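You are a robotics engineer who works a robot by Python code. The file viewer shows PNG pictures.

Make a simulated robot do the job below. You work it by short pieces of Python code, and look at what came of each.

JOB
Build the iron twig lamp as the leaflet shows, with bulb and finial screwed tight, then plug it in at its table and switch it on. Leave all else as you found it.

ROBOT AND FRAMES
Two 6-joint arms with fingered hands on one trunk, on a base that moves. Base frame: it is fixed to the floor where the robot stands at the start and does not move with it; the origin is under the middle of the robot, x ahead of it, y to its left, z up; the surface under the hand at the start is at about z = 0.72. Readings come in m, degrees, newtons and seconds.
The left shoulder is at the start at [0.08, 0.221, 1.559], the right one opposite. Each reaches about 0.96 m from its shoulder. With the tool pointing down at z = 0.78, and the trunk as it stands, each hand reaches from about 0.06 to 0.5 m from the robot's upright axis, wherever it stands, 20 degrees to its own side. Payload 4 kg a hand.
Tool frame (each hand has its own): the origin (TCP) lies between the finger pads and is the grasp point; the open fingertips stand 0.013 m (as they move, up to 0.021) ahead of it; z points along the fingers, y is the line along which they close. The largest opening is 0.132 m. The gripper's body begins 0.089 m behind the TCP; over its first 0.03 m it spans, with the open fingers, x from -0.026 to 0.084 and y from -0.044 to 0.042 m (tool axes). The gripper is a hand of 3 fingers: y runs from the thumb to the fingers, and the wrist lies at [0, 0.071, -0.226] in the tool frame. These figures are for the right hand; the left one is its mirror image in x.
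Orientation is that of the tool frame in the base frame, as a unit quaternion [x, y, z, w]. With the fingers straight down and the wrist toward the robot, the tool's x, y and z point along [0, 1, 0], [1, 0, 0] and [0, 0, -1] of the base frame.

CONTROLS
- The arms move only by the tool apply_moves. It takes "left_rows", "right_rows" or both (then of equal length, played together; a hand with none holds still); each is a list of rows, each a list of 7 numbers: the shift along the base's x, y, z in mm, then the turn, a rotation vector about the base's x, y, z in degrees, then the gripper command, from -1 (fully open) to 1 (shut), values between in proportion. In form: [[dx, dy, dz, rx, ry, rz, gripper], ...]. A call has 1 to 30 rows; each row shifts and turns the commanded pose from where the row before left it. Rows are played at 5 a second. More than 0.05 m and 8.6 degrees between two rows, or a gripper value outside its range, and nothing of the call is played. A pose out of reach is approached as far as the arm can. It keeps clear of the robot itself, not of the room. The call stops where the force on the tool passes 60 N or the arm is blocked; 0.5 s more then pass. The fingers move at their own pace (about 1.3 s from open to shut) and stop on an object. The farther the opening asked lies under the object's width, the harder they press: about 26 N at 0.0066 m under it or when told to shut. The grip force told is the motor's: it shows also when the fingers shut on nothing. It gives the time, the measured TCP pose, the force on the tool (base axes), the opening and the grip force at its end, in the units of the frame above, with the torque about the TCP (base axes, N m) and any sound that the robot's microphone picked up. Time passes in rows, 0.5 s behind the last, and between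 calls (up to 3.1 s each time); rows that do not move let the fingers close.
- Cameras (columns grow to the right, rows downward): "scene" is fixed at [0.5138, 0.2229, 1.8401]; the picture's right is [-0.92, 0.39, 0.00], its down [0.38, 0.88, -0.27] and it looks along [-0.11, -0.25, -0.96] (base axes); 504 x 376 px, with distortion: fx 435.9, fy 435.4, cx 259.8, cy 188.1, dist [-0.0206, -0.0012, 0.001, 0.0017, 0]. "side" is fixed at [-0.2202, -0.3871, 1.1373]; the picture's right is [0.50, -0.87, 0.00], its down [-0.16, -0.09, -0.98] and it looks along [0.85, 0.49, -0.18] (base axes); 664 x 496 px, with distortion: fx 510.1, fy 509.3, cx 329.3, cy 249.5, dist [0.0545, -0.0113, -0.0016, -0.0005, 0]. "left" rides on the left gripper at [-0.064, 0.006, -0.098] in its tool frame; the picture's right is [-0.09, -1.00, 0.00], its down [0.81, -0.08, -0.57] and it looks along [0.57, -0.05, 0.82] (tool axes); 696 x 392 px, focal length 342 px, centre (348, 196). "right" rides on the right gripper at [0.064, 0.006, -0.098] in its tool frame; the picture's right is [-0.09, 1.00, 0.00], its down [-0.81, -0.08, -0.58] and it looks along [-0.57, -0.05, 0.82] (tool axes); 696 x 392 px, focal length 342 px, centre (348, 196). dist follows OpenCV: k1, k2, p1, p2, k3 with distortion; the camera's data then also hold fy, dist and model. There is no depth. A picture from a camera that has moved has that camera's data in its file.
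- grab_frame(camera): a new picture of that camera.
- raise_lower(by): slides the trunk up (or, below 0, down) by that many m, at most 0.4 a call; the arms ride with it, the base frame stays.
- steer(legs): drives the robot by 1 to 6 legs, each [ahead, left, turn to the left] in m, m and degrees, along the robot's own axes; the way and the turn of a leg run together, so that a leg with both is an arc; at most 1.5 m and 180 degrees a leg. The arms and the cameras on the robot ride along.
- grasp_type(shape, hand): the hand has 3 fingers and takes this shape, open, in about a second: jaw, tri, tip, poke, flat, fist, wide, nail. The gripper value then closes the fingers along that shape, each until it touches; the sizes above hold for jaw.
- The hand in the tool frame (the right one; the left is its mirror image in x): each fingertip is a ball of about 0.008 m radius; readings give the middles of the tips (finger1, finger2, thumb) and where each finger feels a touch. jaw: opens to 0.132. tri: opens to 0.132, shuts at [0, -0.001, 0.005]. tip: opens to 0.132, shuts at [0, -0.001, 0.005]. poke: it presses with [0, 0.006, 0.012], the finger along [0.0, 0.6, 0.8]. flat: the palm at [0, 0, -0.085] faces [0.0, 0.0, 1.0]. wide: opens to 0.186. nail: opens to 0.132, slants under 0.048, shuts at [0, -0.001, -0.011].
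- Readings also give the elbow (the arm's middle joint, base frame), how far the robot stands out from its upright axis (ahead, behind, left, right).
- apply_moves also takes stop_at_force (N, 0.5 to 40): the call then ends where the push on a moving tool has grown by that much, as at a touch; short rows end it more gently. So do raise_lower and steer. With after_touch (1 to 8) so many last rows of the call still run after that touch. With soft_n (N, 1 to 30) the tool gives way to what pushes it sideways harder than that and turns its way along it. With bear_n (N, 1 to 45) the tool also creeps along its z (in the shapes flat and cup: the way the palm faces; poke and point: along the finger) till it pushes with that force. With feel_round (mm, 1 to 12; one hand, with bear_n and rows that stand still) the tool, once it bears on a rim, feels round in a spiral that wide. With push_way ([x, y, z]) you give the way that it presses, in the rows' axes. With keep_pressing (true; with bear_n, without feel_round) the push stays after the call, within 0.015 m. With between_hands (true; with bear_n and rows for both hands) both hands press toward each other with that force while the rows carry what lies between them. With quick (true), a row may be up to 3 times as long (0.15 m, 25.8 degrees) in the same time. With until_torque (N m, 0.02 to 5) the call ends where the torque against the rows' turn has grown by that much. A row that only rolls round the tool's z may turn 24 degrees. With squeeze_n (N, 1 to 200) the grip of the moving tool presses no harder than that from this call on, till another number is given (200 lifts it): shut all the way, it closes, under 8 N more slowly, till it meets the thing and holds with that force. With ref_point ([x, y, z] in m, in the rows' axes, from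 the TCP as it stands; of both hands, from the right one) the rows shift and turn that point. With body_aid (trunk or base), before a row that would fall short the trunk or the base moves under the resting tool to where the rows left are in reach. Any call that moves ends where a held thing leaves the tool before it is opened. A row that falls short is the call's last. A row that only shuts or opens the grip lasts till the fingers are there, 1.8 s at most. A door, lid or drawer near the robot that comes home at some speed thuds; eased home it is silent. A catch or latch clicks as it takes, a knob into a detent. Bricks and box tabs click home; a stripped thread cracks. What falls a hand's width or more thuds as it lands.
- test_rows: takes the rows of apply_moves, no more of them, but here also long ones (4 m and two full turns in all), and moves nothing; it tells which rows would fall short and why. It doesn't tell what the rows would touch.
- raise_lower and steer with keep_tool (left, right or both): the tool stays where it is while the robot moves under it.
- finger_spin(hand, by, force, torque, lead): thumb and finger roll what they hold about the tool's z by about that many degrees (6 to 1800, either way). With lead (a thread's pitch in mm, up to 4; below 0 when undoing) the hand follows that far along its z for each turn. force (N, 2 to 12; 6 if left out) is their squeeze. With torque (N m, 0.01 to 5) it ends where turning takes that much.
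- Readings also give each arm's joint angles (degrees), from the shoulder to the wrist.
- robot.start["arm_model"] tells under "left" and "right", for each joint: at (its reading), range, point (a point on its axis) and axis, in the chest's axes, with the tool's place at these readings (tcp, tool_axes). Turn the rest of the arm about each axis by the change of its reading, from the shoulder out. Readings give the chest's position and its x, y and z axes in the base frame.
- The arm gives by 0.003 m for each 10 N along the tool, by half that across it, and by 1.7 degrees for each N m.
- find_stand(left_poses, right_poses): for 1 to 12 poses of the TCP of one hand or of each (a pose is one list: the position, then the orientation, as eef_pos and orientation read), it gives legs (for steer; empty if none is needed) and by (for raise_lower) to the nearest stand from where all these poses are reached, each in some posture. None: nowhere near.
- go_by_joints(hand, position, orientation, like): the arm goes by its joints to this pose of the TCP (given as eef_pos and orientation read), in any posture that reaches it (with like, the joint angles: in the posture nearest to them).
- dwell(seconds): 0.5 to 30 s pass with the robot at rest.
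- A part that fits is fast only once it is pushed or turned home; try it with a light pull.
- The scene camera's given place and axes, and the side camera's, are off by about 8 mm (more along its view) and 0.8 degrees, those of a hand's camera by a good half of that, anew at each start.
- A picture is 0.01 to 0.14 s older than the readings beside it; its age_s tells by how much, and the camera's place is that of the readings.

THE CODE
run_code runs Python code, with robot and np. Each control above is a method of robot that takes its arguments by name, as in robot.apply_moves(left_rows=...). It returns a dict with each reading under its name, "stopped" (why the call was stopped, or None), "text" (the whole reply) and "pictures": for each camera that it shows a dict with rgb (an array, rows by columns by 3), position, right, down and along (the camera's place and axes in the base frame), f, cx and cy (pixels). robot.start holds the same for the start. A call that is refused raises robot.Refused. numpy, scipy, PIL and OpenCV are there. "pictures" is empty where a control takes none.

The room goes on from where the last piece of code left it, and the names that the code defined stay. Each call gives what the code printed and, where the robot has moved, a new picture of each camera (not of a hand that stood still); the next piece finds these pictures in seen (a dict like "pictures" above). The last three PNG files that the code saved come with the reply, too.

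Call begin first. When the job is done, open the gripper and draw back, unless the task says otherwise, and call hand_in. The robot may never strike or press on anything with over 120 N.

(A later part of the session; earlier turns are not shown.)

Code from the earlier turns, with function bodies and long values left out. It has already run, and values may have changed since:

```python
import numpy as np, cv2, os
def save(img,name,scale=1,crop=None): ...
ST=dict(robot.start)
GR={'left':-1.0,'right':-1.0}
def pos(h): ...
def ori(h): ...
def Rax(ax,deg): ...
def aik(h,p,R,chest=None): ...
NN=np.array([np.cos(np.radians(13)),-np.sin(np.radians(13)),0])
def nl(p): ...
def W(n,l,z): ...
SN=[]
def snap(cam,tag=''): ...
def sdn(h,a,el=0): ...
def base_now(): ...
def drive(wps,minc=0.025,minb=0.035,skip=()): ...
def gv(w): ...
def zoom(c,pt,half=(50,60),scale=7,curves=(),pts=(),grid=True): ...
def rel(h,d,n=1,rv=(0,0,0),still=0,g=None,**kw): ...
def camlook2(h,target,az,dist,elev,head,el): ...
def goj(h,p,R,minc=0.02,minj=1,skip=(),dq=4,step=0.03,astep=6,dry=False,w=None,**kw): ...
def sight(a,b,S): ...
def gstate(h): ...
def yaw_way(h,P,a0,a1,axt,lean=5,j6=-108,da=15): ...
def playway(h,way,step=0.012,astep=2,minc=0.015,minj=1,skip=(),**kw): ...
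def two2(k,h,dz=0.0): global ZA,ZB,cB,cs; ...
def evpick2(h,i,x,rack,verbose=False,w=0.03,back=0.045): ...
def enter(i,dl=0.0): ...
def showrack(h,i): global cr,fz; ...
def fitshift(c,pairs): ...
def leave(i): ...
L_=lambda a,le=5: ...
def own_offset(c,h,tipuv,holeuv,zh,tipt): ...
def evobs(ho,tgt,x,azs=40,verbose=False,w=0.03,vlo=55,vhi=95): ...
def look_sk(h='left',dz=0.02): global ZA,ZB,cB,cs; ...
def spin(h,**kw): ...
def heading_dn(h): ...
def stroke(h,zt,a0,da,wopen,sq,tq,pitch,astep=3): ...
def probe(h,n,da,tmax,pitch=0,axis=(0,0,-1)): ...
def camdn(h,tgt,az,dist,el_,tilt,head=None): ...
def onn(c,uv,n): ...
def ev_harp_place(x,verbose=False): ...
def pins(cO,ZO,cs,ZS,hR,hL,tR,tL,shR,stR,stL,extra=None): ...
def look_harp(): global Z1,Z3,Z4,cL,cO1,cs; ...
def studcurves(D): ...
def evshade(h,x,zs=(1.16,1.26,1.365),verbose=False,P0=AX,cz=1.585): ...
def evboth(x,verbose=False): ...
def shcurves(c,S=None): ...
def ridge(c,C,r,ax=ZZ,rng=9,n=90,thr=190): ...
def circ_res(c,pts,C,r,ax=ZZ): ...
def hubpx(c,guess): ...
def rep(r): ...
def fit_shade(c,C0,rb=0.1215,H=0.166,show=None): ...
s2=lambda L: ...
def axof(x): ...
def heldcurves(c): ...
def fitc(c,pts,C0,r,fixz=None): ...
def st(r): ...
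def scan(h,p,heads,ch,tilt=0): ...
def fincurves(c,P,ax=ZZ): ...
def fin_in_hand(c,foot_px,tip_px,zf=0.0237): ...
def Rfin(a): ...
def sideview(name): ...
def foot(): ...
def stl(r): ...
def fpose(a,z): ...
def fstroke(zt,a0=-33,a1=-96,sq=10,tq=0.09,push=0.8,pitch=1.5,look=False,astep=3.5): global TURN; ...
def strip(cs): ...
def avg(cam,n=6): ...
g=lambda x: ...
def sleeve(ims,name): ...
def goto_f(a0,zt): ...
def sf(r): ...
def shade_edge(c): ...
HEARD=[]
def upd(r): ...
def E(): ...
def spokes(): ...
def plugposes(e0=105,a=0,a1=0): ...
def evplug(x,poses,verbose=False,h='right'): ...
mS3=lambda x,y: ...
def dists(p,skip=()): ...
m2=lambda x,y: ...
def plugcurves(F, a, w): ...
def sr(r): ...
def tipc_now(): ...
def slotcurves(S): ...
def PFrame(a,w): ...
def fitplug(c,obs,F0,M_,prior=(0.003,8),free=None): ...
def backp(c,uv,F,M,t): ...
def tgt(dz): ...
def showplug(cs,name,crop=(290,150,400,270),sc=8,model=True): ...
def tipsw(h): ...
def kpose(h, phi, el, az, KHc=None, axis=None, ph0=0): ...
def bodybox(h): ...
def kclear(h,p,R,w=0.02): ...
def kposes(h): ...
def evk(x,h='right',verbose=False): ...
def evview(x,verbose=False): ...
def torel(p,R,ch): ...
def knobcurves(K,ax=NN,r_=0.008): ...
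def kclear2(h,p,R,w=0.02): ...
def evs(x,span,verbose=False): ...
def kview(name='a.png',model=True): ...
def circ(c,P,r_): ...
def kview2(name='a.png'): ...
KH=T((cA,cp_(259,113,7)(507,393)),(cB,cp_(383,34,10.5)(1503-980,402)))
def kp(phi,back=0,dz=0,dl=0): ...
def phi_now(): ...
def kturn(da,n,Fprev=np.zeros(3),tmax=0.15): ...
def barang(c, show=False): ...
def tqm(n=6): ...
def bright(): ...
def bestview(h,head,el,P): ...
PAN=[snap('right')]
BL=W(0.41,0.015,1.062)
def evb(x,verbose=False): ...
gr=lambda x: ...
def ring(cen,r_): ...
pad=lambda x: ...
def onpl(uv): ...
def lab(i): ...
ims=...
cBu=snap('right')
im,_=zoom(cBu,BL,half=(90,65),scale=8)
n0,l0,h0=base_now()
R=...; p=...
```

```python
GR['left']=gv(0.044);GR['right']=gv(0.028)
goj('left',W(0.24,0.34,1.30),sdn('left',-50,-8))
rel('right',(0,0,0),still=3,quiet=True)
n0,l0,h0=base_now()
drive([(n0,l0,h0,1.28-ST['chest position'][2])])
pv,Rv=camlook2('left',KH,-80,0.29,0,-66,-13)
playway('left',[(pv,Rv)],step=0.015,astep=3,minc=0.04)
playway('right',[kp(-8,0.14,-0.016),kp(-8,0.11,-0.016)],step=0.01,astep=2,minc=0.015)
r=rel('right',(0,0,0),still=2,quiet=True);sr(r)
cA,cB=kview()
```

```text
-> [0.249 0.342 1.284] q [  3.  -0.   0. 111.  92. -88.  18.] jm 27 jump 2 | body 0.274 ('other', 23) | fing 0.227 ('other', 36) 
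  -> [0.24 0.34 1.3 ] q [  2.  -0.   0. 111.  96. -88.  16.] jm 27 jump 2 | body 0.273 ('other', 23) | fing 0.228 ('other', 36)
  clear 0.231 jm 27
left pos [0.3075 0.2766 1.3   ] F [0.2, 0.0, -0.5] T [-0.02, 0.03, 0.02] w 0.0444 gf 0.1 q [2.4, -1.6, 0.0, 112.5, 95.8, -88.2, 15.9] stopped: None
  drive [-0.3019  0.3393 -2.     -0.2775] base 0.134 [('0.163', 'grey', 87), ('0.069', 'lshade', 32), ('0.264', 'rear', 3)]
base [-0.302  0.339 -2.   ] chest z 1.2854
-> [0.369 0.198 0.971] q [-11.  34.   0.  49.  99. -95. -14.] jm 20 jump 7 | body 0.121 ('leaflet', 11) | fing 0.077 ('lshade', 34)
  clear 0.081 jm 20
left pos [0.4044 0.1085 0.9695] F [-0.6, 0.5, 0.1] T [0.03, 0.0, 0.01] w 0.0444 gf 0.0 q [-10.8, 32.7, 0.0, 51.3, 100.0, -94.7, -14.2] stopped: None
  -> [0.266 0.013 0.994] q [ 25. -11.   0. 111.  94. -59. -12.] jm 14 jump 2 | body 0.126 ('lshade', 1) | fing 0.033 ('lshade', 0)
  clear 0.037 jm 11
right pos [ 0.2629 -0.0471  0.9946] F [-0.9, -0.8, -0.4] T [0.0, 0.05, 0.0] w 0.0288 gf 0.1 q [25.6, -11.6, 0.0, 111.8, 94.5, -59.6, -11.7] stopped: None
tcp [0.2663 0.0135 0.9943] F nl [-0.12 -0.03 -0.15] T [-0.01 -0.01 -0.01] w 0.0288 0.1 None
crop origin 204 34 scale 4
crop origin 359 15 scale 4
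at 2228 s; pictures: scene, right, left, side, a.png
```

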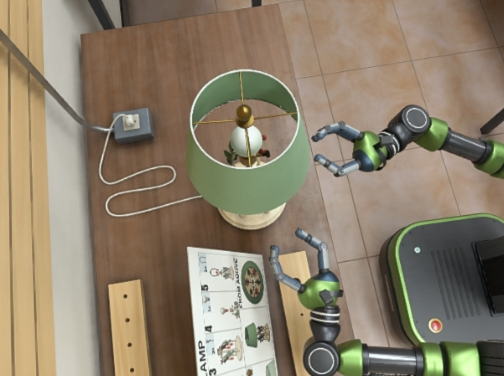

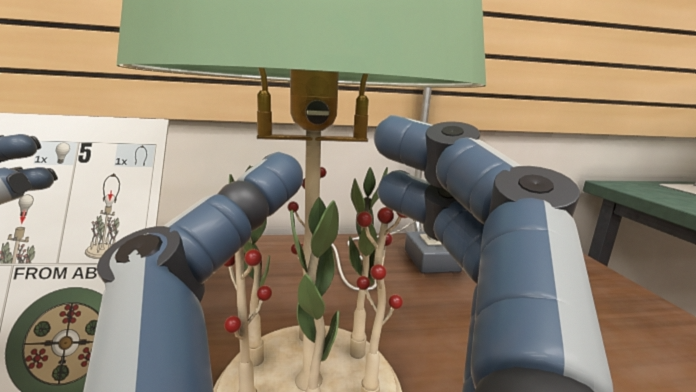

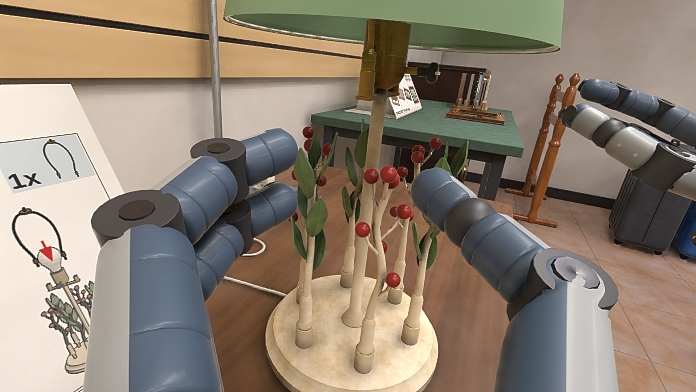

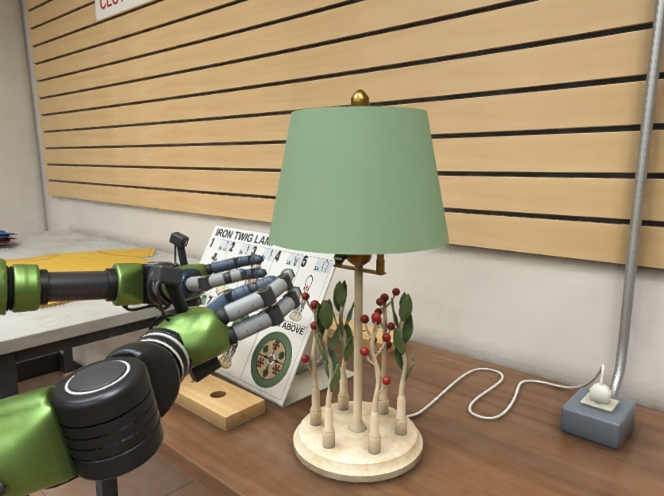

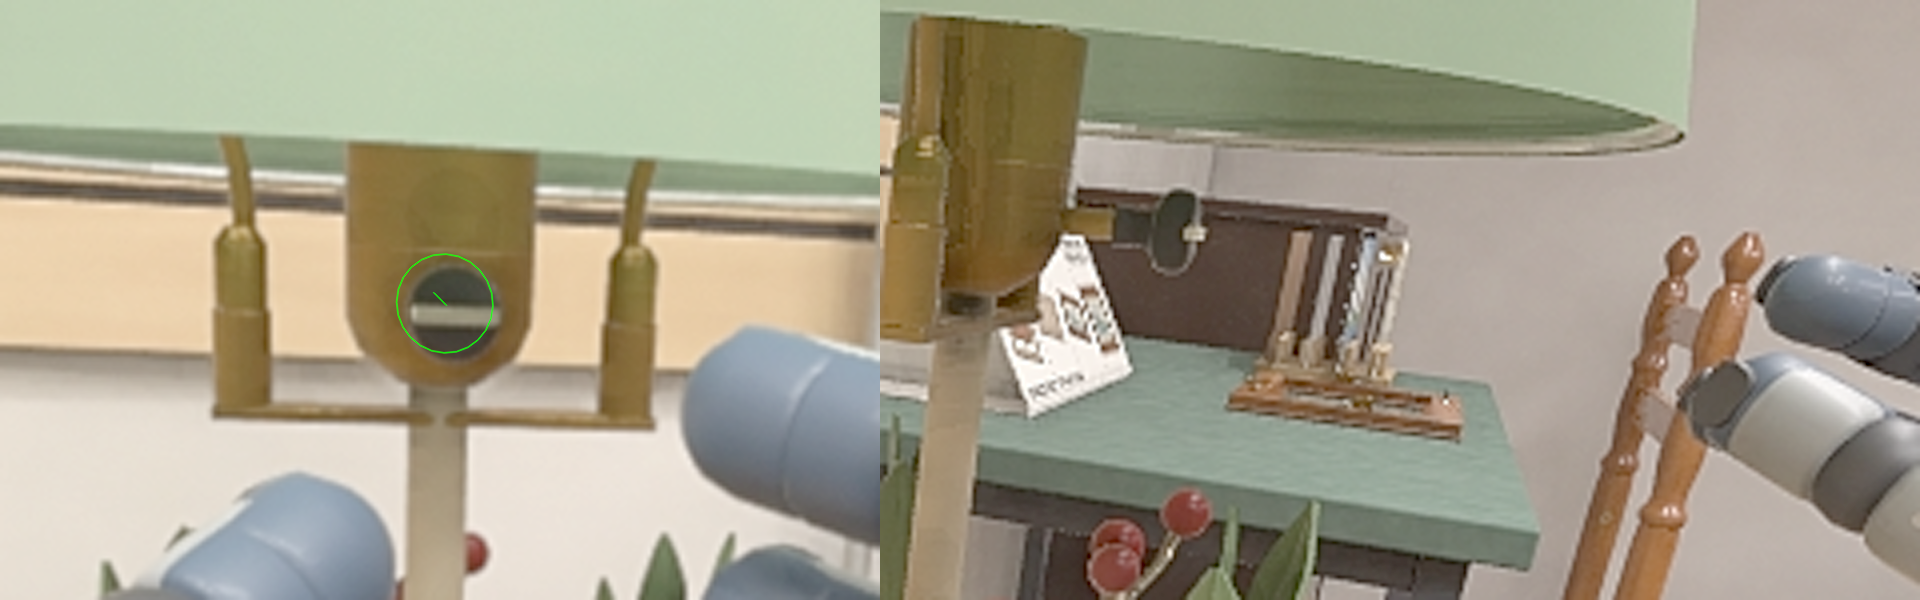

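```python
KH=W(0.3802,0.0148,1.0105)
def kenter():
    playway('right',[kp(-8,0.085,-0.015),kp(-8,0.055,-0.012),kp(-8,0.04,-0.01),kp(-8,0.025,-0.006),kp(-8,0.012,-0.002),kp(-8,0.0005)],step=0.006,astep=2,minc=0.005,skip=('head','ltw3'),stop_at_force=2.5)
def kleave():
    rel('right',(0,0,0),still=4,g=gv(0.028),quiet=True)
    a=phi_now();way=[kp(x,0.001) for x in np.linspace(a,-8,max(2,int(abs(a+8)/10)+1))[1:]]
    playway('right',way+[kp(-8,0.012,-0.003),kp(-8,0.025,-0.007),kp(-8,0.04,-0.011),kp(-8,0.055,-0.013),kp(-8,0.085,-0.016),kp(-8,0.13,-0.016)],step=0.006,astep=2.5,minc=0.003,skip=('head','ltw3'),stop_at_force=2.5)
def kgrip(phi,sq=14):
    if ST['right_width']<0.02: rel('right',(0,0,0),still=4,g=gv(0.026),quiet=True)
    a=phi_now();way=[kp(x,0.0005) for x in np.linspace(a,phi,max(2,int(abs(a-phi)/10)+1))[1:]]
    playway('right',way,step=0.003,astep=2.5,minc=0.003,skip=('head','ltw3'),stop_at_force=2.5)
    r=rel('right',(0,0,0),still=6,g=1,squeeze_n=7,quiet=True);F=sr(r)
    r=rel('right',np.where(np.abs(F)>0.8,F,0)*0.25,still=3,g=1,squeeze_n=sq,quiet=True);F=sr(r)
    return F
def kstroke(da,n,F,stop_click=True):
    cs=[];nh=len(HEARD)
    for i in range(n):
        F=kturn(da,1,Fprev=F);cs.append(snap('right'));b=bright();print('   bright %.0f'%b)
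        if ST.get('stopped') or np.linalg.norm(F[:2])>4.2 or (stop_click and len(HEARD)>nh) or b>165: break
    save(np.hstack([cv2.resize(g(barang(c)).astype(np.uint8),None,fx=1.6,fy=1.6,interpolation=cv2.INTER_CUBIC) for c in cs]),'b.png');return F
kenter();F=kgrip(20);F=kstroke(-6,9,F)
```

```text
-> [0.321 0.013 0.997] q [ 21.  -4.   0. 104.  93. -55. -11.] jm 21 jump 2 | body 0.073 ('lshade', 3) | fing 0.011 ('lshade', 0) 
  -> [0.375 0.013 1.009] q [ 18.   4.   0.  98.  92. -52. -10.] jm 30 jump 1 | body 0.019 ('lshade', 3) | fing 0.014 ('lshade', 10)
  clear 0.015 jm 17
right pos [ 0.368  -0.0728  1.0096] F [-1.0, 0.7, -1.2] T [-0.02, 0.01, 0.03] w 0.0288 gf 0.0 q [18.3, 3.5, 0.0, 99.1, 91.1, -51.8, -8.6] stopped: None
  -> [0.375 0.014 1.009] q [ 13.   2.   0.  98. 113. -41.  -3.] jm 29 jump 3 | body 0.019 ('lshade', 3) | fing 0.012 ('lshade', 45)
  clear 0.016 jm 29
right pos [ 0.3673 -0.0701  1.0076] F [-0.2, 0.3, 0.3] T [-0.03, 0.0, -0.01] w 0.0288 gf 0.0 q [13.4, 1.7, 0.0, 98.7, 112.6, -41.0, -3.1] stopped: None
tcp [0.3737 0.0138 1.0078] F nl [-0.   -0.26  0.04] T [-0.01 -0.   -0.02] w 0.0101 4.3 None
tcp [0.3739 0.0142 1.008 ] F nl [-0.31 -1.06  0.6 ] T [ 0.01  0.03 -0.05] w 0.0085 9.6 None
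phi 14.3 F [-0.12  0.16  0.28] tq -0.02 w 0.0085 ctr [-1.5  1.4 -0.4] clr [18. 19. 18. 11.] None
   bright 148
phi 8.2 F [-0.18 -0.48  0.09] tq -0.01 w 0.0085 ctr [-1.4  1.5 -0.4] clr [21. 19. 18. 15.] None
   bright 148
phi 2.5 F [-0.42  0.67  0.73] tq -0.02 w 0.0087 ctr [-1.5  0.8 -1. ] clr [20. 19. 19. 18.] None
   bright 148
phi -3.7 F [-0.14 -0.26 -0.39] tq 0.00 w 0.0087 ctr [-1.4  0.7 -1. ] clr [18. 19. 21. 21.] None
   bright 148
phi -9.6 F [-0.98 -1.08  0.29] tq -0.01 w 0.0088 ctr [-1.4  0.8 -1. ] clr [16. 19. 22. 25.] None
   bright 148
phi -15.6 F [-0.14 -0.42  0.66] tq -0.00 w 0.0088 ctr [-1.3 -0.5 -0.4] clr [14. 19. 22. 29.] None
   bright 148
phi -21.9 F [ 0.08 -1.21  0.53] tq 0.04 w 0.0087 ctr [-1.4 -0.1 -0.4] clr [12. 19. 22. 27.] None
   bright 148
phi -27.6 F [-0.91 -2.58  0.15] tq -0.00 w 0.008 ctr [-1.8  0.6  0.1] clr [ 9. 20. 23. 23.] None
   bright 148
phi -33.8 F [-0.83 -0.99 -0.04] tq -0.01 w 0.0079 ctr [-2.8 -0.  -0.8] clr [ 8. 22. 24. 17.] None
   bright 148
at 2248 s; pictures: scene, right, side, b.png
```

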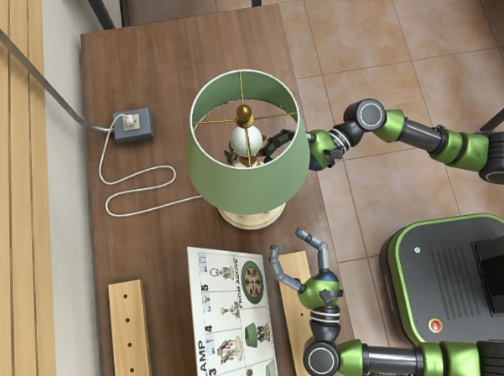

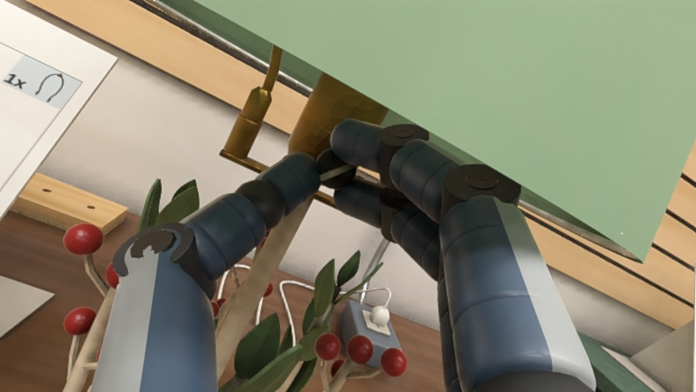

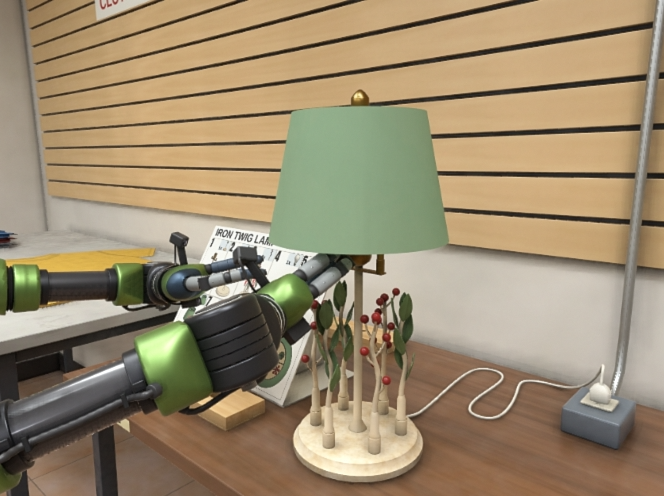

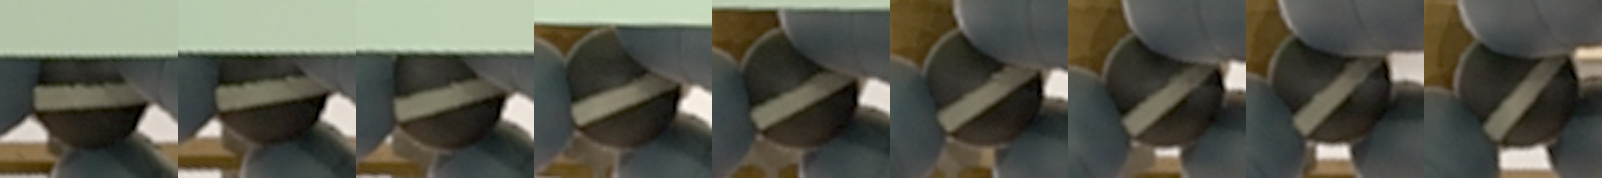

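```python
F=kgrip(20);F=kstroke(-6,9,F,stop_click=False);print(HEARD[-2:])
```

```text
-> [0.375 0.013 1.01 ] q [ 20.   5.   0.  99.  81. -56. -14.] jm 32 jump 2 | body 0.020 ('lshade', 3) | fing 0.008 ('lshade', 11) 
  -> [0.375 0.013 1.009] q [ 15.   3.   0.  98. 104. -45.  -5.] jm 30 jump 3 | body 0.019 ('lshade', 3) | fing 0.019 ('lshade', 11) 
  -> [0.375 0.014 1.009] q [ 13.   2.   0.  98. 113. -41.  -3.] jm 29 jump 3 | body 0.019 ('lshade', 3) | fing 0.013 ('lshade', 45)
  clear 0.012 jm 29
right pos [ 0.3684 -0.0705  1.0085] F [0.5, 0.7, 0.2] T [0.03, -0.04, 0.01] w 0.0255 gf 0.0 q [13.6, 1.9, 0.0, 98.6, 112.6, -41.3, -3.1] stopped: None
tcp [0.3753 0.0145 1.009 ] F nl [1.33 0.77 0.51] T [-0.02 -0.03 -0.02] w 0.0076 7.5 None
tcp [0.3763 0.0149 1.0088] F nl [4.02 1.43 0.87] T [-0.03  0.02  0.  ] w 0.0075 14.1 None
phi 14.1 F [0.83 1.41 0.16] tq 0.00 w 0.0072 ctr [ 0.   1.6 -0.1] clr [18. 18. 16. 11.] None
   bright 148
phi 8.0 F [ 1.56  1.67 -0.21] tq 0.01 w 0.0071 ctr [ 0.2  1.9 -0.1] clr [22. 18. 17. 14.] None
   bright 148
phi 2.2 F [ 0.23  1.11 -0.51] tq -0.02 w 0.0063 ctr [1.1 2.1 1.7] clr [19. 17. 16. 18.] None
   bright 148
phi -3.9 F [0.11 1.05 0.17] tq -0.04 w 0.0062 ctr [1.1 2.2 1.6] clr [17. 17. 18. 21.] None
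   bright 148
phi -9.8 F [ 2.54  0.62 -0.32] tq 0.01 w 0.0071 ctr [1.2 2.2 1.4] clr [15. 17. 18. 25.] None
   bright 148
phi -15.7 F [ 0.89  0.58 -0.35] tq -0.00 w 0.0071 ctr [1.5 2.3 1.3] clr [14. 17. 19. 27.] None
   bright 148
   ** heard click at 2268.2
phi -21.9 F [0.27 0.84 0.11] tq -0.03 w 0.0071 ctr [1.6 2.3 1.1] clr [12. 17. 19. 29.] None
   bright 148
phi -27.9 F [ 1.38  0.71 -0.3 ] tq -0.10 w 0.0062 ctr [ 2.3  0.5 -0.6] clr [12. 16. 19. 21.] None
   bright 149
phi -33.8 F [ 3.52  0.69 -0.09] tq -0.10 w 0.0056 ctr [3.4 2.7 1.5] clr [ 9. 16. 17. 18.] None
   bright 148
[(2055.6, 'click'), (2268.2, 'click')]
at 2270 s; pictures: scene, right, side, b.png
```

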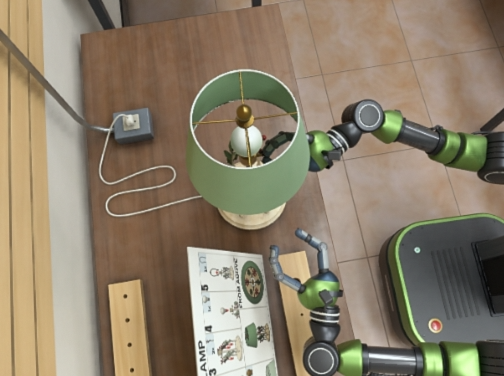

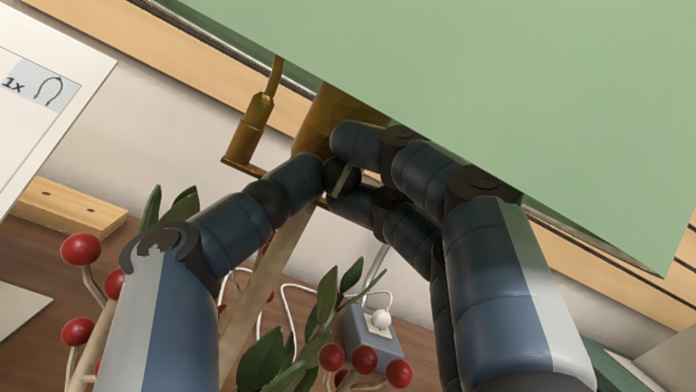

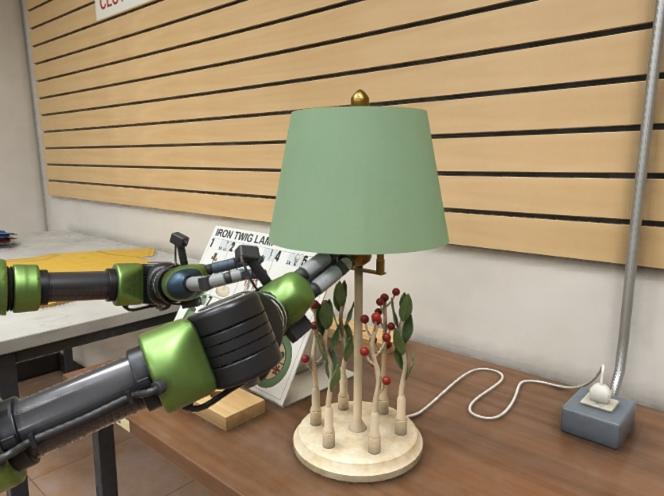

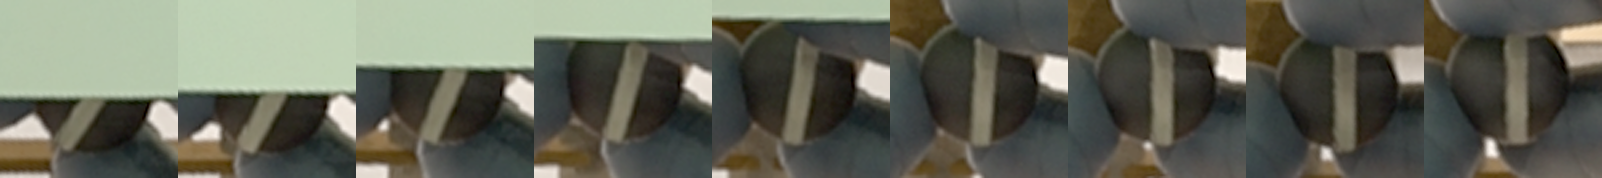

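```python
kleave()
print(shade_edge(snap('side')),HEARD[-2:])
playway('left',[(W(0.26,0.32,1.03),sdn('left',-50,-10))],step=0.02,astep=3,minc=0.04)
for k in ('cQ1','cQ2','cQ3','cQ4','cQ5','cQ6','cI0','cI1','cI2'):
    c=globals()[k];print(k,c['cam'],np.round(nl(c['tp']),4),np.round([nl(x) for x in c['tR'].T],2).tolist())
```

```text
-> [0.375 0.013 1.01 ] q [ 20.   5.   0.  99.  82. -56. -13.] jm 32 jump 2 | body 0.017 ('lshade', 3) | fing 0.008 ('lshade', 11) 
  -> [0.246 0.013 0.993] q [ 27. -14.   0. 114.  95. -60. -12.] jm 13 jump 2 | body 0.117 ('lshade', 1) | fing 0.026 ('lshade', 0)
  clear 0.012 jm 13
right pos [ 0.2413 -0.043   0.9933] F [-0.8, -1.0, 0.0] T [-0.01, 0.03, 0.0] w 0.0296 gf 0.1 q [27.6, -14.6, 0.0, 114.3, 94.8, -61.5, -11.8] stopped: None
252.73554788610872 [(2055.6, 'click'), (2268.2, 'click')]
-> [0.26 0.32 1.03] q [ -1.   2.   0. 107.  97. -85.  13.] jm 21 jump 6 | body 0.126 ('partsboard', 11) | fing 0.083 ('lshade', 34)
  clear 0.087 jm 21
left pos [0.3262 0.2544 1.029 ] F [0.2, 0.9, 0.3] T [-0.02, -0.03, 0.02] w 0.0444 gf 0.1 q [-0.4, 2.1, 0.0, 107.6, 96.5, -85.9, 13.2] stopped: None
cQ1 right [ 0.5059 -0.1636  0.7725] [[0.38, 0.05, 0.93], [0.13, -0.99, -0.0], [0.92, 0.13, -0.38]]
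cQ2 right [ 0.5182 -0.1805  0.7711] [[0.12, 0.45, 0.89], [0.97, -0.26, 0.0], [0.23, 0.86, -0.46]]
cQ3 right [ 0.5468 -0.1539  0.7562] [[0.99, -0.0, -0.14], [-0.0, -1.0, 0.0], [-0.14, -0.0, -0.99]]
cQ4 right [ 0.5462 -0.1547  0.7356] [[0.99, -0.0, -0.14], [0.0, -1.0, 0.0], [-0.14, -0.0, -0.99]]
cQ5 right [ 0.5461 -0.1547  0.7357] [[0.99, -0.0, -0.14], [0.0, -1.0, 0.0], [-0.14, -0.0, -0.99]]
cQ6 right [ 0.5462 -0.1545  0.7658] [[0.99, -0.0, -0.14], [0.0, -1.0, 0.0], [-0.14, -0.0, -0.99]]
cI0 right [ 0.7037 -0.2323  0.8322] [[0.14, 0.0, 0.99], [0.01, -1.0, 0.0], [0.99, 0.01, -0.14]]
cI1 right [ 0.7041 -0.235   0.8116] [[0.14, -0.0, 0.99], [-0.0, -1.0, -0.0], [0.99, -0.0, -0.14]]
cI2 right [ 0.7034 -0.2318  0.8023] [[0.09, 0.06, 0.99], [0.01, -1.0, 0.06], [1.0, -0.0, -0.09]]
at 2283 s; pictures: scene, right, left, side
```

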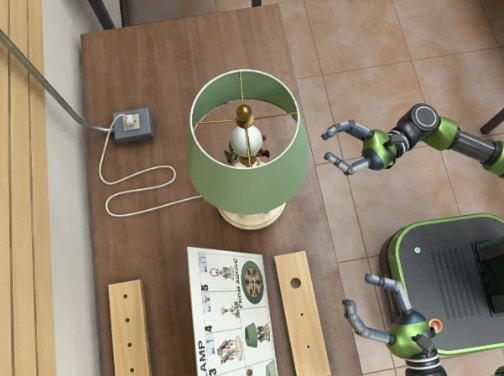

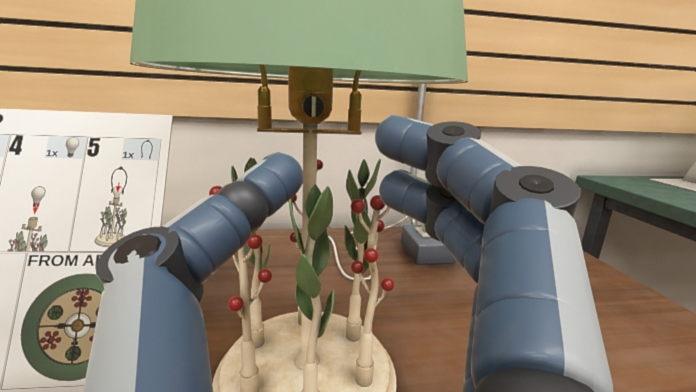

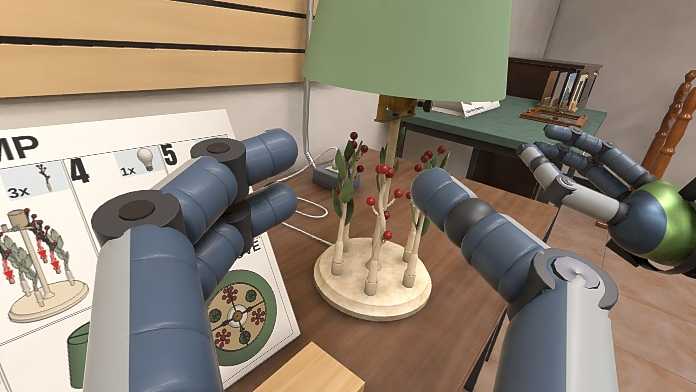

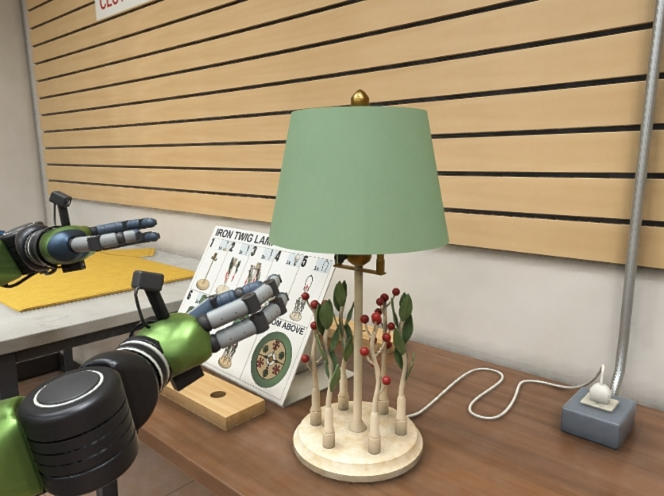

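```python
playway('right',[(W(0.215,-0.01,1.0),sdn('right',-5,-15))],step=0.02,astep=3,minc=0.03)
n0,l0,h0=base_now()
drive([(n0,l0,h0,1.504-ST['chest position'][2])])
goj('left',W(0.22,0.85,1.35),sdn('left',55,-38))
n0,l0,h0=base_now()
wp=[(-0.295,-0.137,h0,0),(-0.295,-0.137,5.4,0)]
drive(wp)
print(goj('right',W(0.355,-0.232,0.89),sdn('right',0,11),dry=True))
```

```text
-> [ 0.215 -0.01   1.   ] q [ 36. -15.   0. 116.  98. -72.  -2.] jm 12 jump 4 | body 0.152 ('lshade', 1) | fing 0.059 ('lshade', 32)
  clear 0.063 jm 12
right pos [ 0.208  -0.0575  1.    ] F [-0.9, -1.0, 0.4] T [0.02, -0.01, -0.03] w 0.0296 gf 0.1 q [36.2, -15.1, 0.0, 116.4, 98.5, -72.7, -1.7] stopped: None
  drive [-0.3019  0.3393 -2.      0.2181] base 0.134 [('0.188', 'grey', 86), ('0.067', 'lshade', 32), ('0.276', 'rear', 3)]
base [-0.302  0.339 -2.   ] chest z 1.5031
-> [0.277 0.347 1.259] q [  2.   2.   0. 107.  98. -82.  10.] jm 29 jump 2 | body 0.274 ('other', 23) | fing 0.249 ('other', 38) 
  -> [0.22 0.85 1.35] q [ 37.  -5.   0. 116. 113. -25. -38.] jm 22 jump 2 | body 0.267 ('other', 23) | fing 0.473 ('grey', 16)
  clear 0.253 jm 22
left pos [0.4059 0.7789 1.3508] F [0.1, 0.2, -0.2] T [0.02, -0.03, 0.0] w 0.0444 gf 0.2 q [36.9, -5.7, 0.0, 116.7, 111.3, -25.0, -36.8] stopped: None
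  drive [-0.295 -0.137 -2.     0.   ] base 0.134 [('0.237', 'lshade', 57), ('0.105', 'lshade', 32), ('0.392', 'rear', 3)]
  drive [-0.295 -0.137  5.4    0.   ] base 0.133 [('0.264', 'lshade', 57), ('0.192', 'green', 61), ('0.396', 'rear', 3)]
base [-0.295 -0.137  5.3  ] chest z 1.5031
  -> [ 0.355 -0.232  0.89 ] q [ -2.   2.   0.  59. 117. -37. -31.] jm 29 jump 2 | body 0.158 ('table', 2) | fing 0.116 ('ltw4', 41)
  clear 0.120 jm 13
(0.1195519495828773, np.float64(12.897625425963668))
at 2300 s; pictures: scene, right, left, side
```

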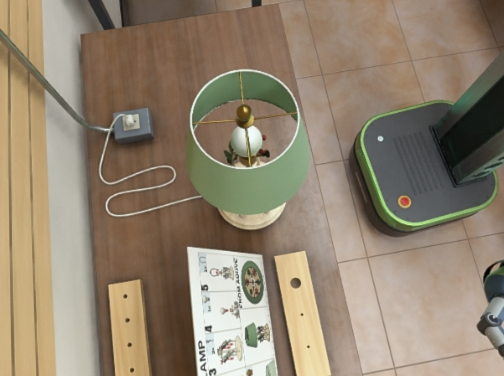

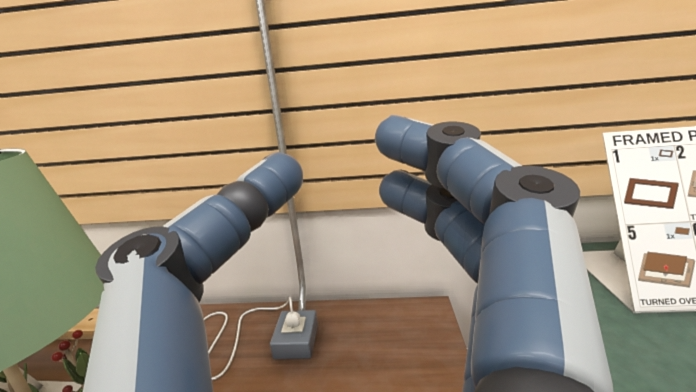

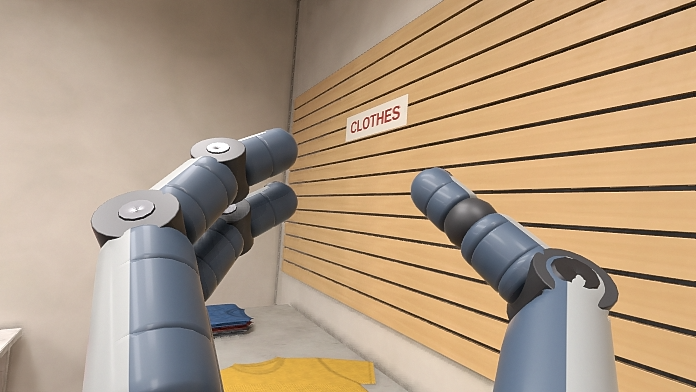

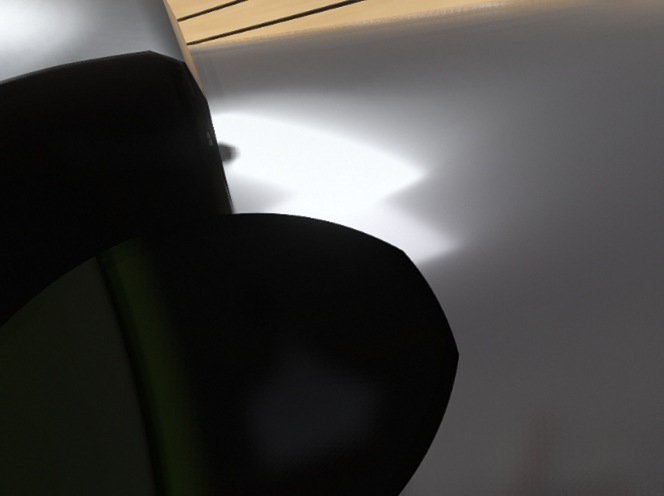

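```python
GR['right']=gv(0.046)
goj('right',W(0.35,-0.232,0.89),sdn('right',0,11))
n0,l0,h0=base_now()
drive([(0.025,-0.138,h0,0),(0.025,-0.138,h0,1.424-ST['chest position'][2])],minc=0.02)
print(np.round(nl(pos('right')),4))
```

```text
-> [ 0.35  -0.232  0.89 ] q [ -3.   2.   0.  60. 117. -37. -31.] jm 28 jump 2 | body 0.158 ('table', 2) | fing 0.118 ('ltw4', 41)
  clear 0.122 jm 13
right pos [ 0.2889 -0.3066  0.8889] F [0.4, 0.6, -0.6] T [0.01, -0.01, -0.01] w 0.0467 gf 0.1 q [-2.4, 0.8, 0.0, 60.9, 116.6, -36.8, -29.9] stopped: None
  drive [ 0.025 -0.138  5.2    0.   ] base 0.128 [('0.145', 'lshade', 84), ('0.098', 'ltw4', 43), ('0.252', 'lshade', 3)]
  drive [ 0.025  -0.138   5.2    -0.0804] base 0.128 [('0.128', 'lshade', 84), ('0.018', 'outlet', 17), ('0.224', 'lshade', 3)]
Traceback (most recent call last):
  File "code349", line 4, in <module>
    drive([(0.025,-0.138,h0,0),(0.025,-0.138,h0,1.424-ST['chest position'][2])],minc=0.02)
    ~~~~~^^^^^^^^^^^^^^^^^^^^^^^^^^^^^^^^^^^^^^^^^^^^^^^^^^^^^^^^^^^^^^^^^^^^^^^^^^^^^^^^^
  File "code33", line 29, in drive
    if c<minc or b<minb: raise RuntimeError('drive refused %.3f %.3f'%(c,b))
                         ^^^^^^^^^^^^^^^^^^^^^^^^^^^^^^^^^^^^^^^^^^^^^^^^^^^
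RuntimeError: drive refused 0.018 0.128
at 2304 s; pictures: scene, right, side
```

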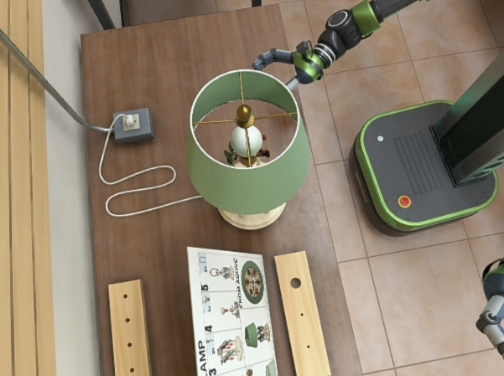

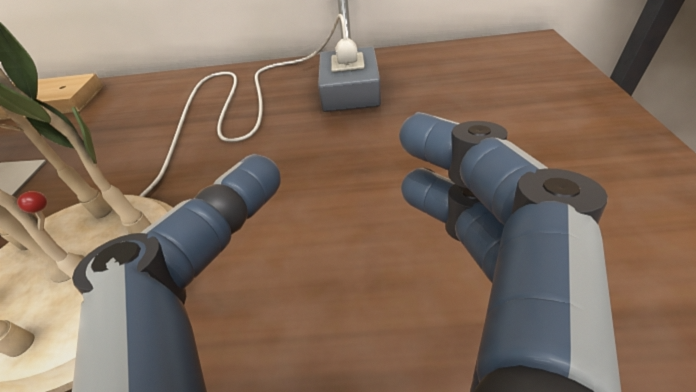

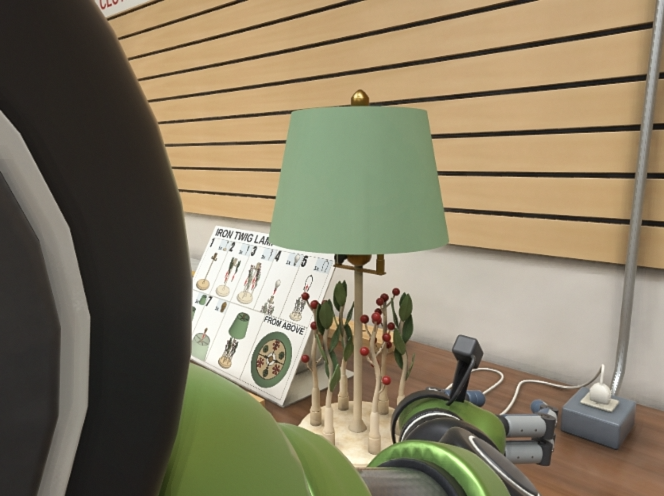

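```python
playway('right',[(W(0.345,-0.232,0.91),sdn('right',0,11))])
n0,l0,h0=base_now()
drive([(0.025,-0.138,h0,0),(0.025,-0.138,h0,1.424-ST['chest position'][2])],minc=0.02)
print(np.round(nl(pos('right')),4))
RU=sdn('right',0,11)
playway('right',[(W(0.665,-0.2325,0.797),RU)],step=0.008,minc=0.005,stop_at_force=3)
r=rel('right',(0,0,0),still=2,quiet=True);sr(r)
c=snap('right');save(g(c['rgb']),'a.png',scale=5,crop=(230,60,470,260))
```

```text
-> [ 0.345 -0.232  0.91 ] q [ -3.  -1.   0.  67. 112. -35. -24.] jm 26 jump 4 | body 0.158 ('lshade', 3) | fing 0.116 ('ltw4', 43)
  clear 0.120 jm 26
right pos [ 0.2834 -0.304   0.9112] F [1.0, 0.6, 0.1] T [0.0, -0.01, 0.0] w 0.0467 gf 0.1 q [-3.0, -2.2, 0.0, 68.4, 111.3, -34.3, -23.8] stopped: None
  drive [ 0.025 -0.138  5.2    0.   ] base 0.128 [('0.145', 'lshade', 84), ('0.096', 'ltw4', 43), ('0.252', 'lshade', 3)]
  drive [ 0.025  -0.138   5.2    -0.0804] base 0.128 [('0.128', 'lshade', 84), ('0.041', 'outlet', 17), ('0.224', 'lshade', 3)]
base [ 0.026 -0.136  5.4  ] chest z 1.4231
[ 0.6658 -0.2293  0.8311]
-> [ 0.665 -0.232  0.797] q [ -3.   2.   0.  57. 120. -38. -35.] jm 27 jump 6 | body 0.065 ('table', 2) | fing 0.007 ('outlet', 17)
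  clear 0.011 jm 27
right pos [ 0.5961 -0.3782  0.7967] F [-0.1, -0.7, 0.1] T [-0.02, -0.02, 0.01] w 0.0467 gf 0.0 q [-2.1, 1.6, 0.0, 57.2, 119.7, -38.3, -34.7] stopped: None
tcp [ 0.6658 -0.2344  0.7964] F nl [-0.27 -0.02 -0.11] T [-0.04 -0.01  0.  ] w 0.0467 0.1 None
at 2312 s; pictures: scene, right, left, side, a.png
```

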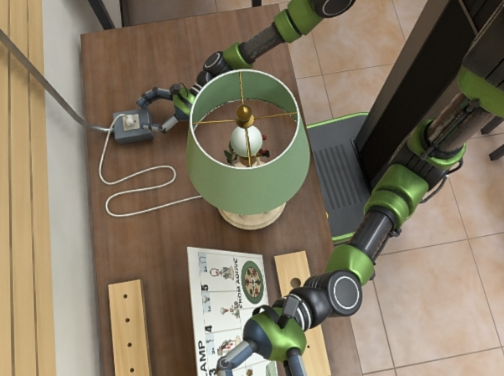

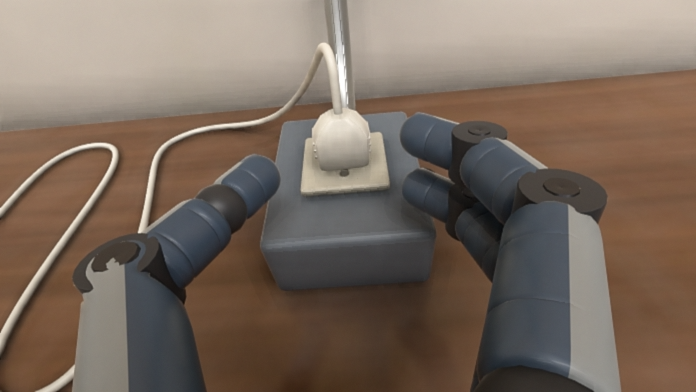

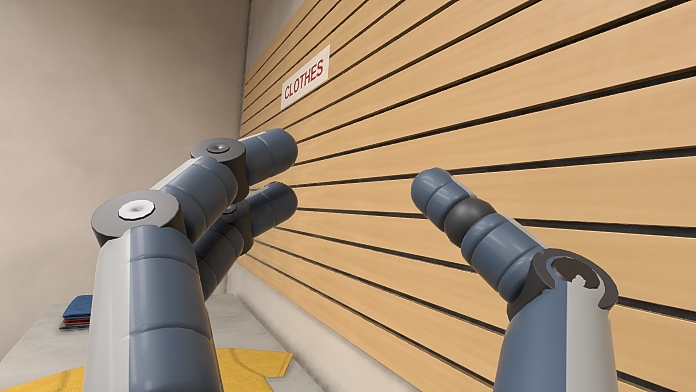

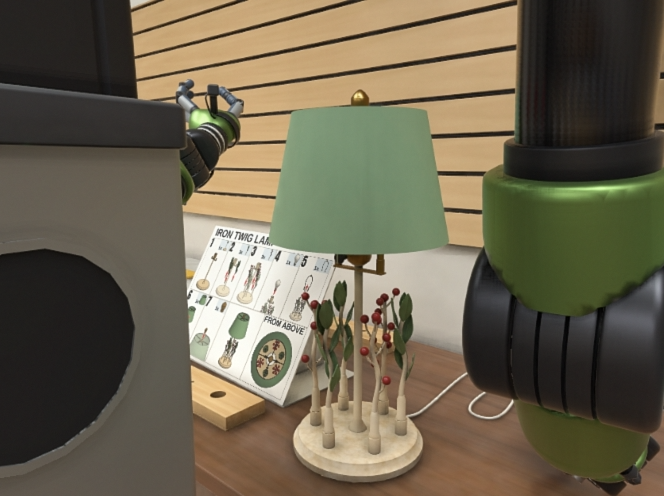

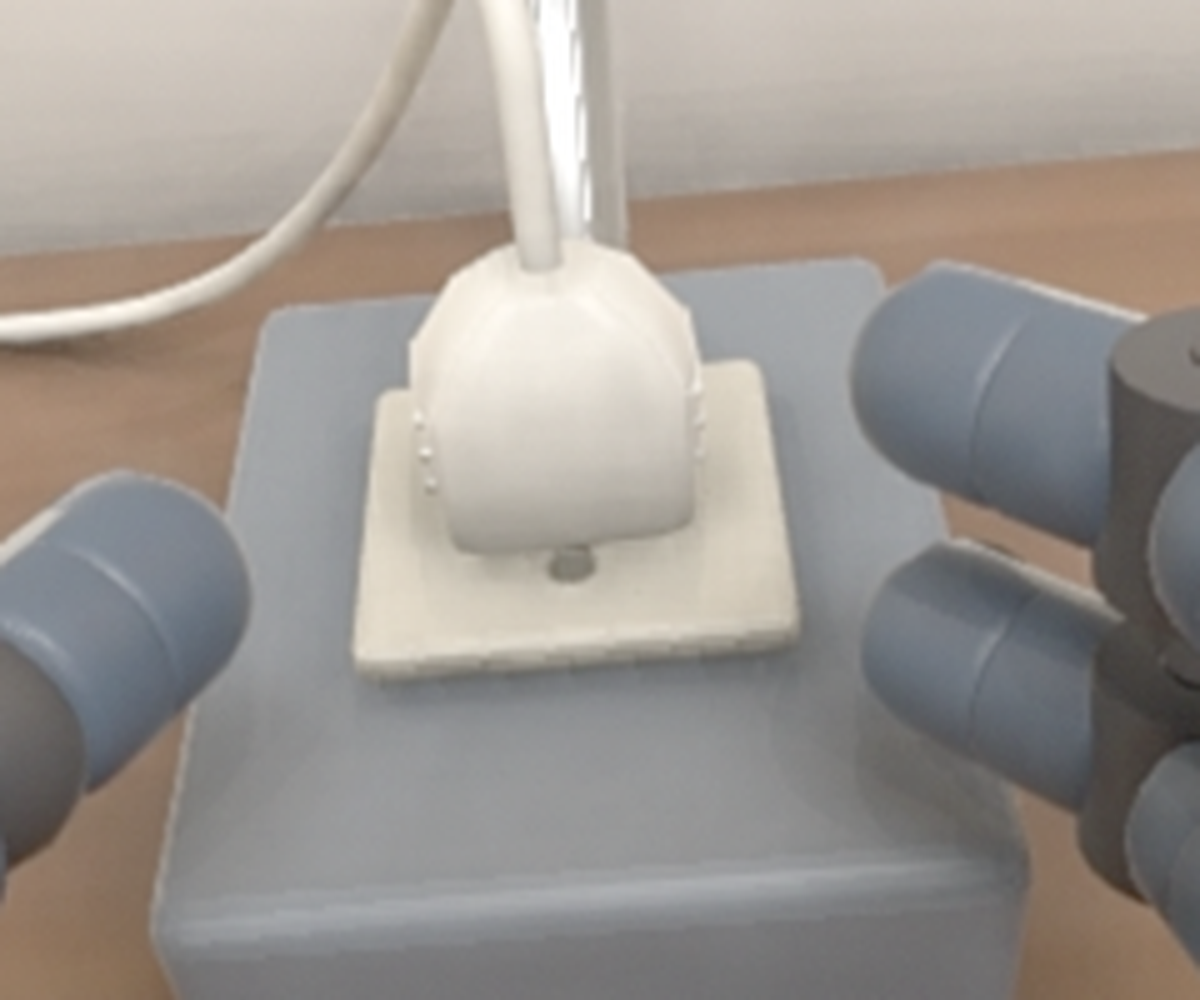

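```python
RU=Rax(NN,-4.5)@sdn('right',0,11)
print(np.round([nl(x) for x in RU.T],3))
playway('right',[(W(0.695,-0.2325,0.7865),RU),(W(0.7075,-0.2325,0.7845),RU)],step=0.004,minc=0.005,skip=('outlet',),stop_at_force=3)
r=rel('right',(0,0,0),still=2,quiet=True);sr(r);print(np.round(tipsw('right'),4))
r=rel('right',(0,0,0),still=8,g=1,squeeze_n=10,quiet=True);F=sr(r)
r=rel('right',np.where(np.abs(F)>0.8,F,0)*0.25,still=3,g=1,squeeze_n=22,quiet=True);F=sr(r)
print(np.round(tipsw('right'),4),ST.get('right_touch'))
cU0=snap('right');PU0=(pos('right'),ori('right'))
showplug([cU0],'p.png',crop=(270,110,430,260),sc=6,model=False)
```

```text
[[ 0.191  0.077  0.979]
 [ 0.    -0.997  0.078]
 [ 0.982 -0.015 -0.19 ]]
  -> [ 0.708 -0.232  0.784] q [ -2.  11.   0.  43. 122. -38. -42.] jm 37 jump 2 | body 0.053 ('table', 2) | fing 0.039 ('conduit', 17)
  clear 0.043 jm 32
right pos [ 0.6372 -0.3855  0.7841] F [-0.3, -0.4, -0.3] T [-0.02, 0.04, -0.02] w 0.0467 gf 0.1 q [-2.4, 10.2, 0.0, 44.8, 121.9, -37.6, -41.0] stopped: None
tcp [ 0.7076 -0.2325  0.784 ] F nl [-0.32  0.13  0.19] T [-0.01 -0.02 -0.03] w 0.0467 0.1 None
[[ 0.7147 -0.2627  0.7969]
 [ 0.7096 -0.2644  0.7735]
 [ 0.7116 -0.2011  0.7818]]
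tcp [ 0.7078 -0.2322  0.7844] F nl [ 0.31 -0.04  1.07] T [-0.06  0.01 -0.01] w 0.0196 10.2 None
tcp [ 0.7082 -0.2319  0.7836] F nl [1.42 0.74 1.78] T [-0.11 -0.01  0.01] w 0.0201 22.1 None
[[ 0.7159 -0.2453  0.7959]
 [ 0.7104 -0.2528  0.7732]
 [ 0.7113 -0.2139  0.7819]] [[0.0082, 0.0106, 0.0049], [-0.012, 0.0151, 0.0056], [0.0002, -0.0115, 0.0035]]
at 2319 s; pictures: scene, right, side, p.png
```

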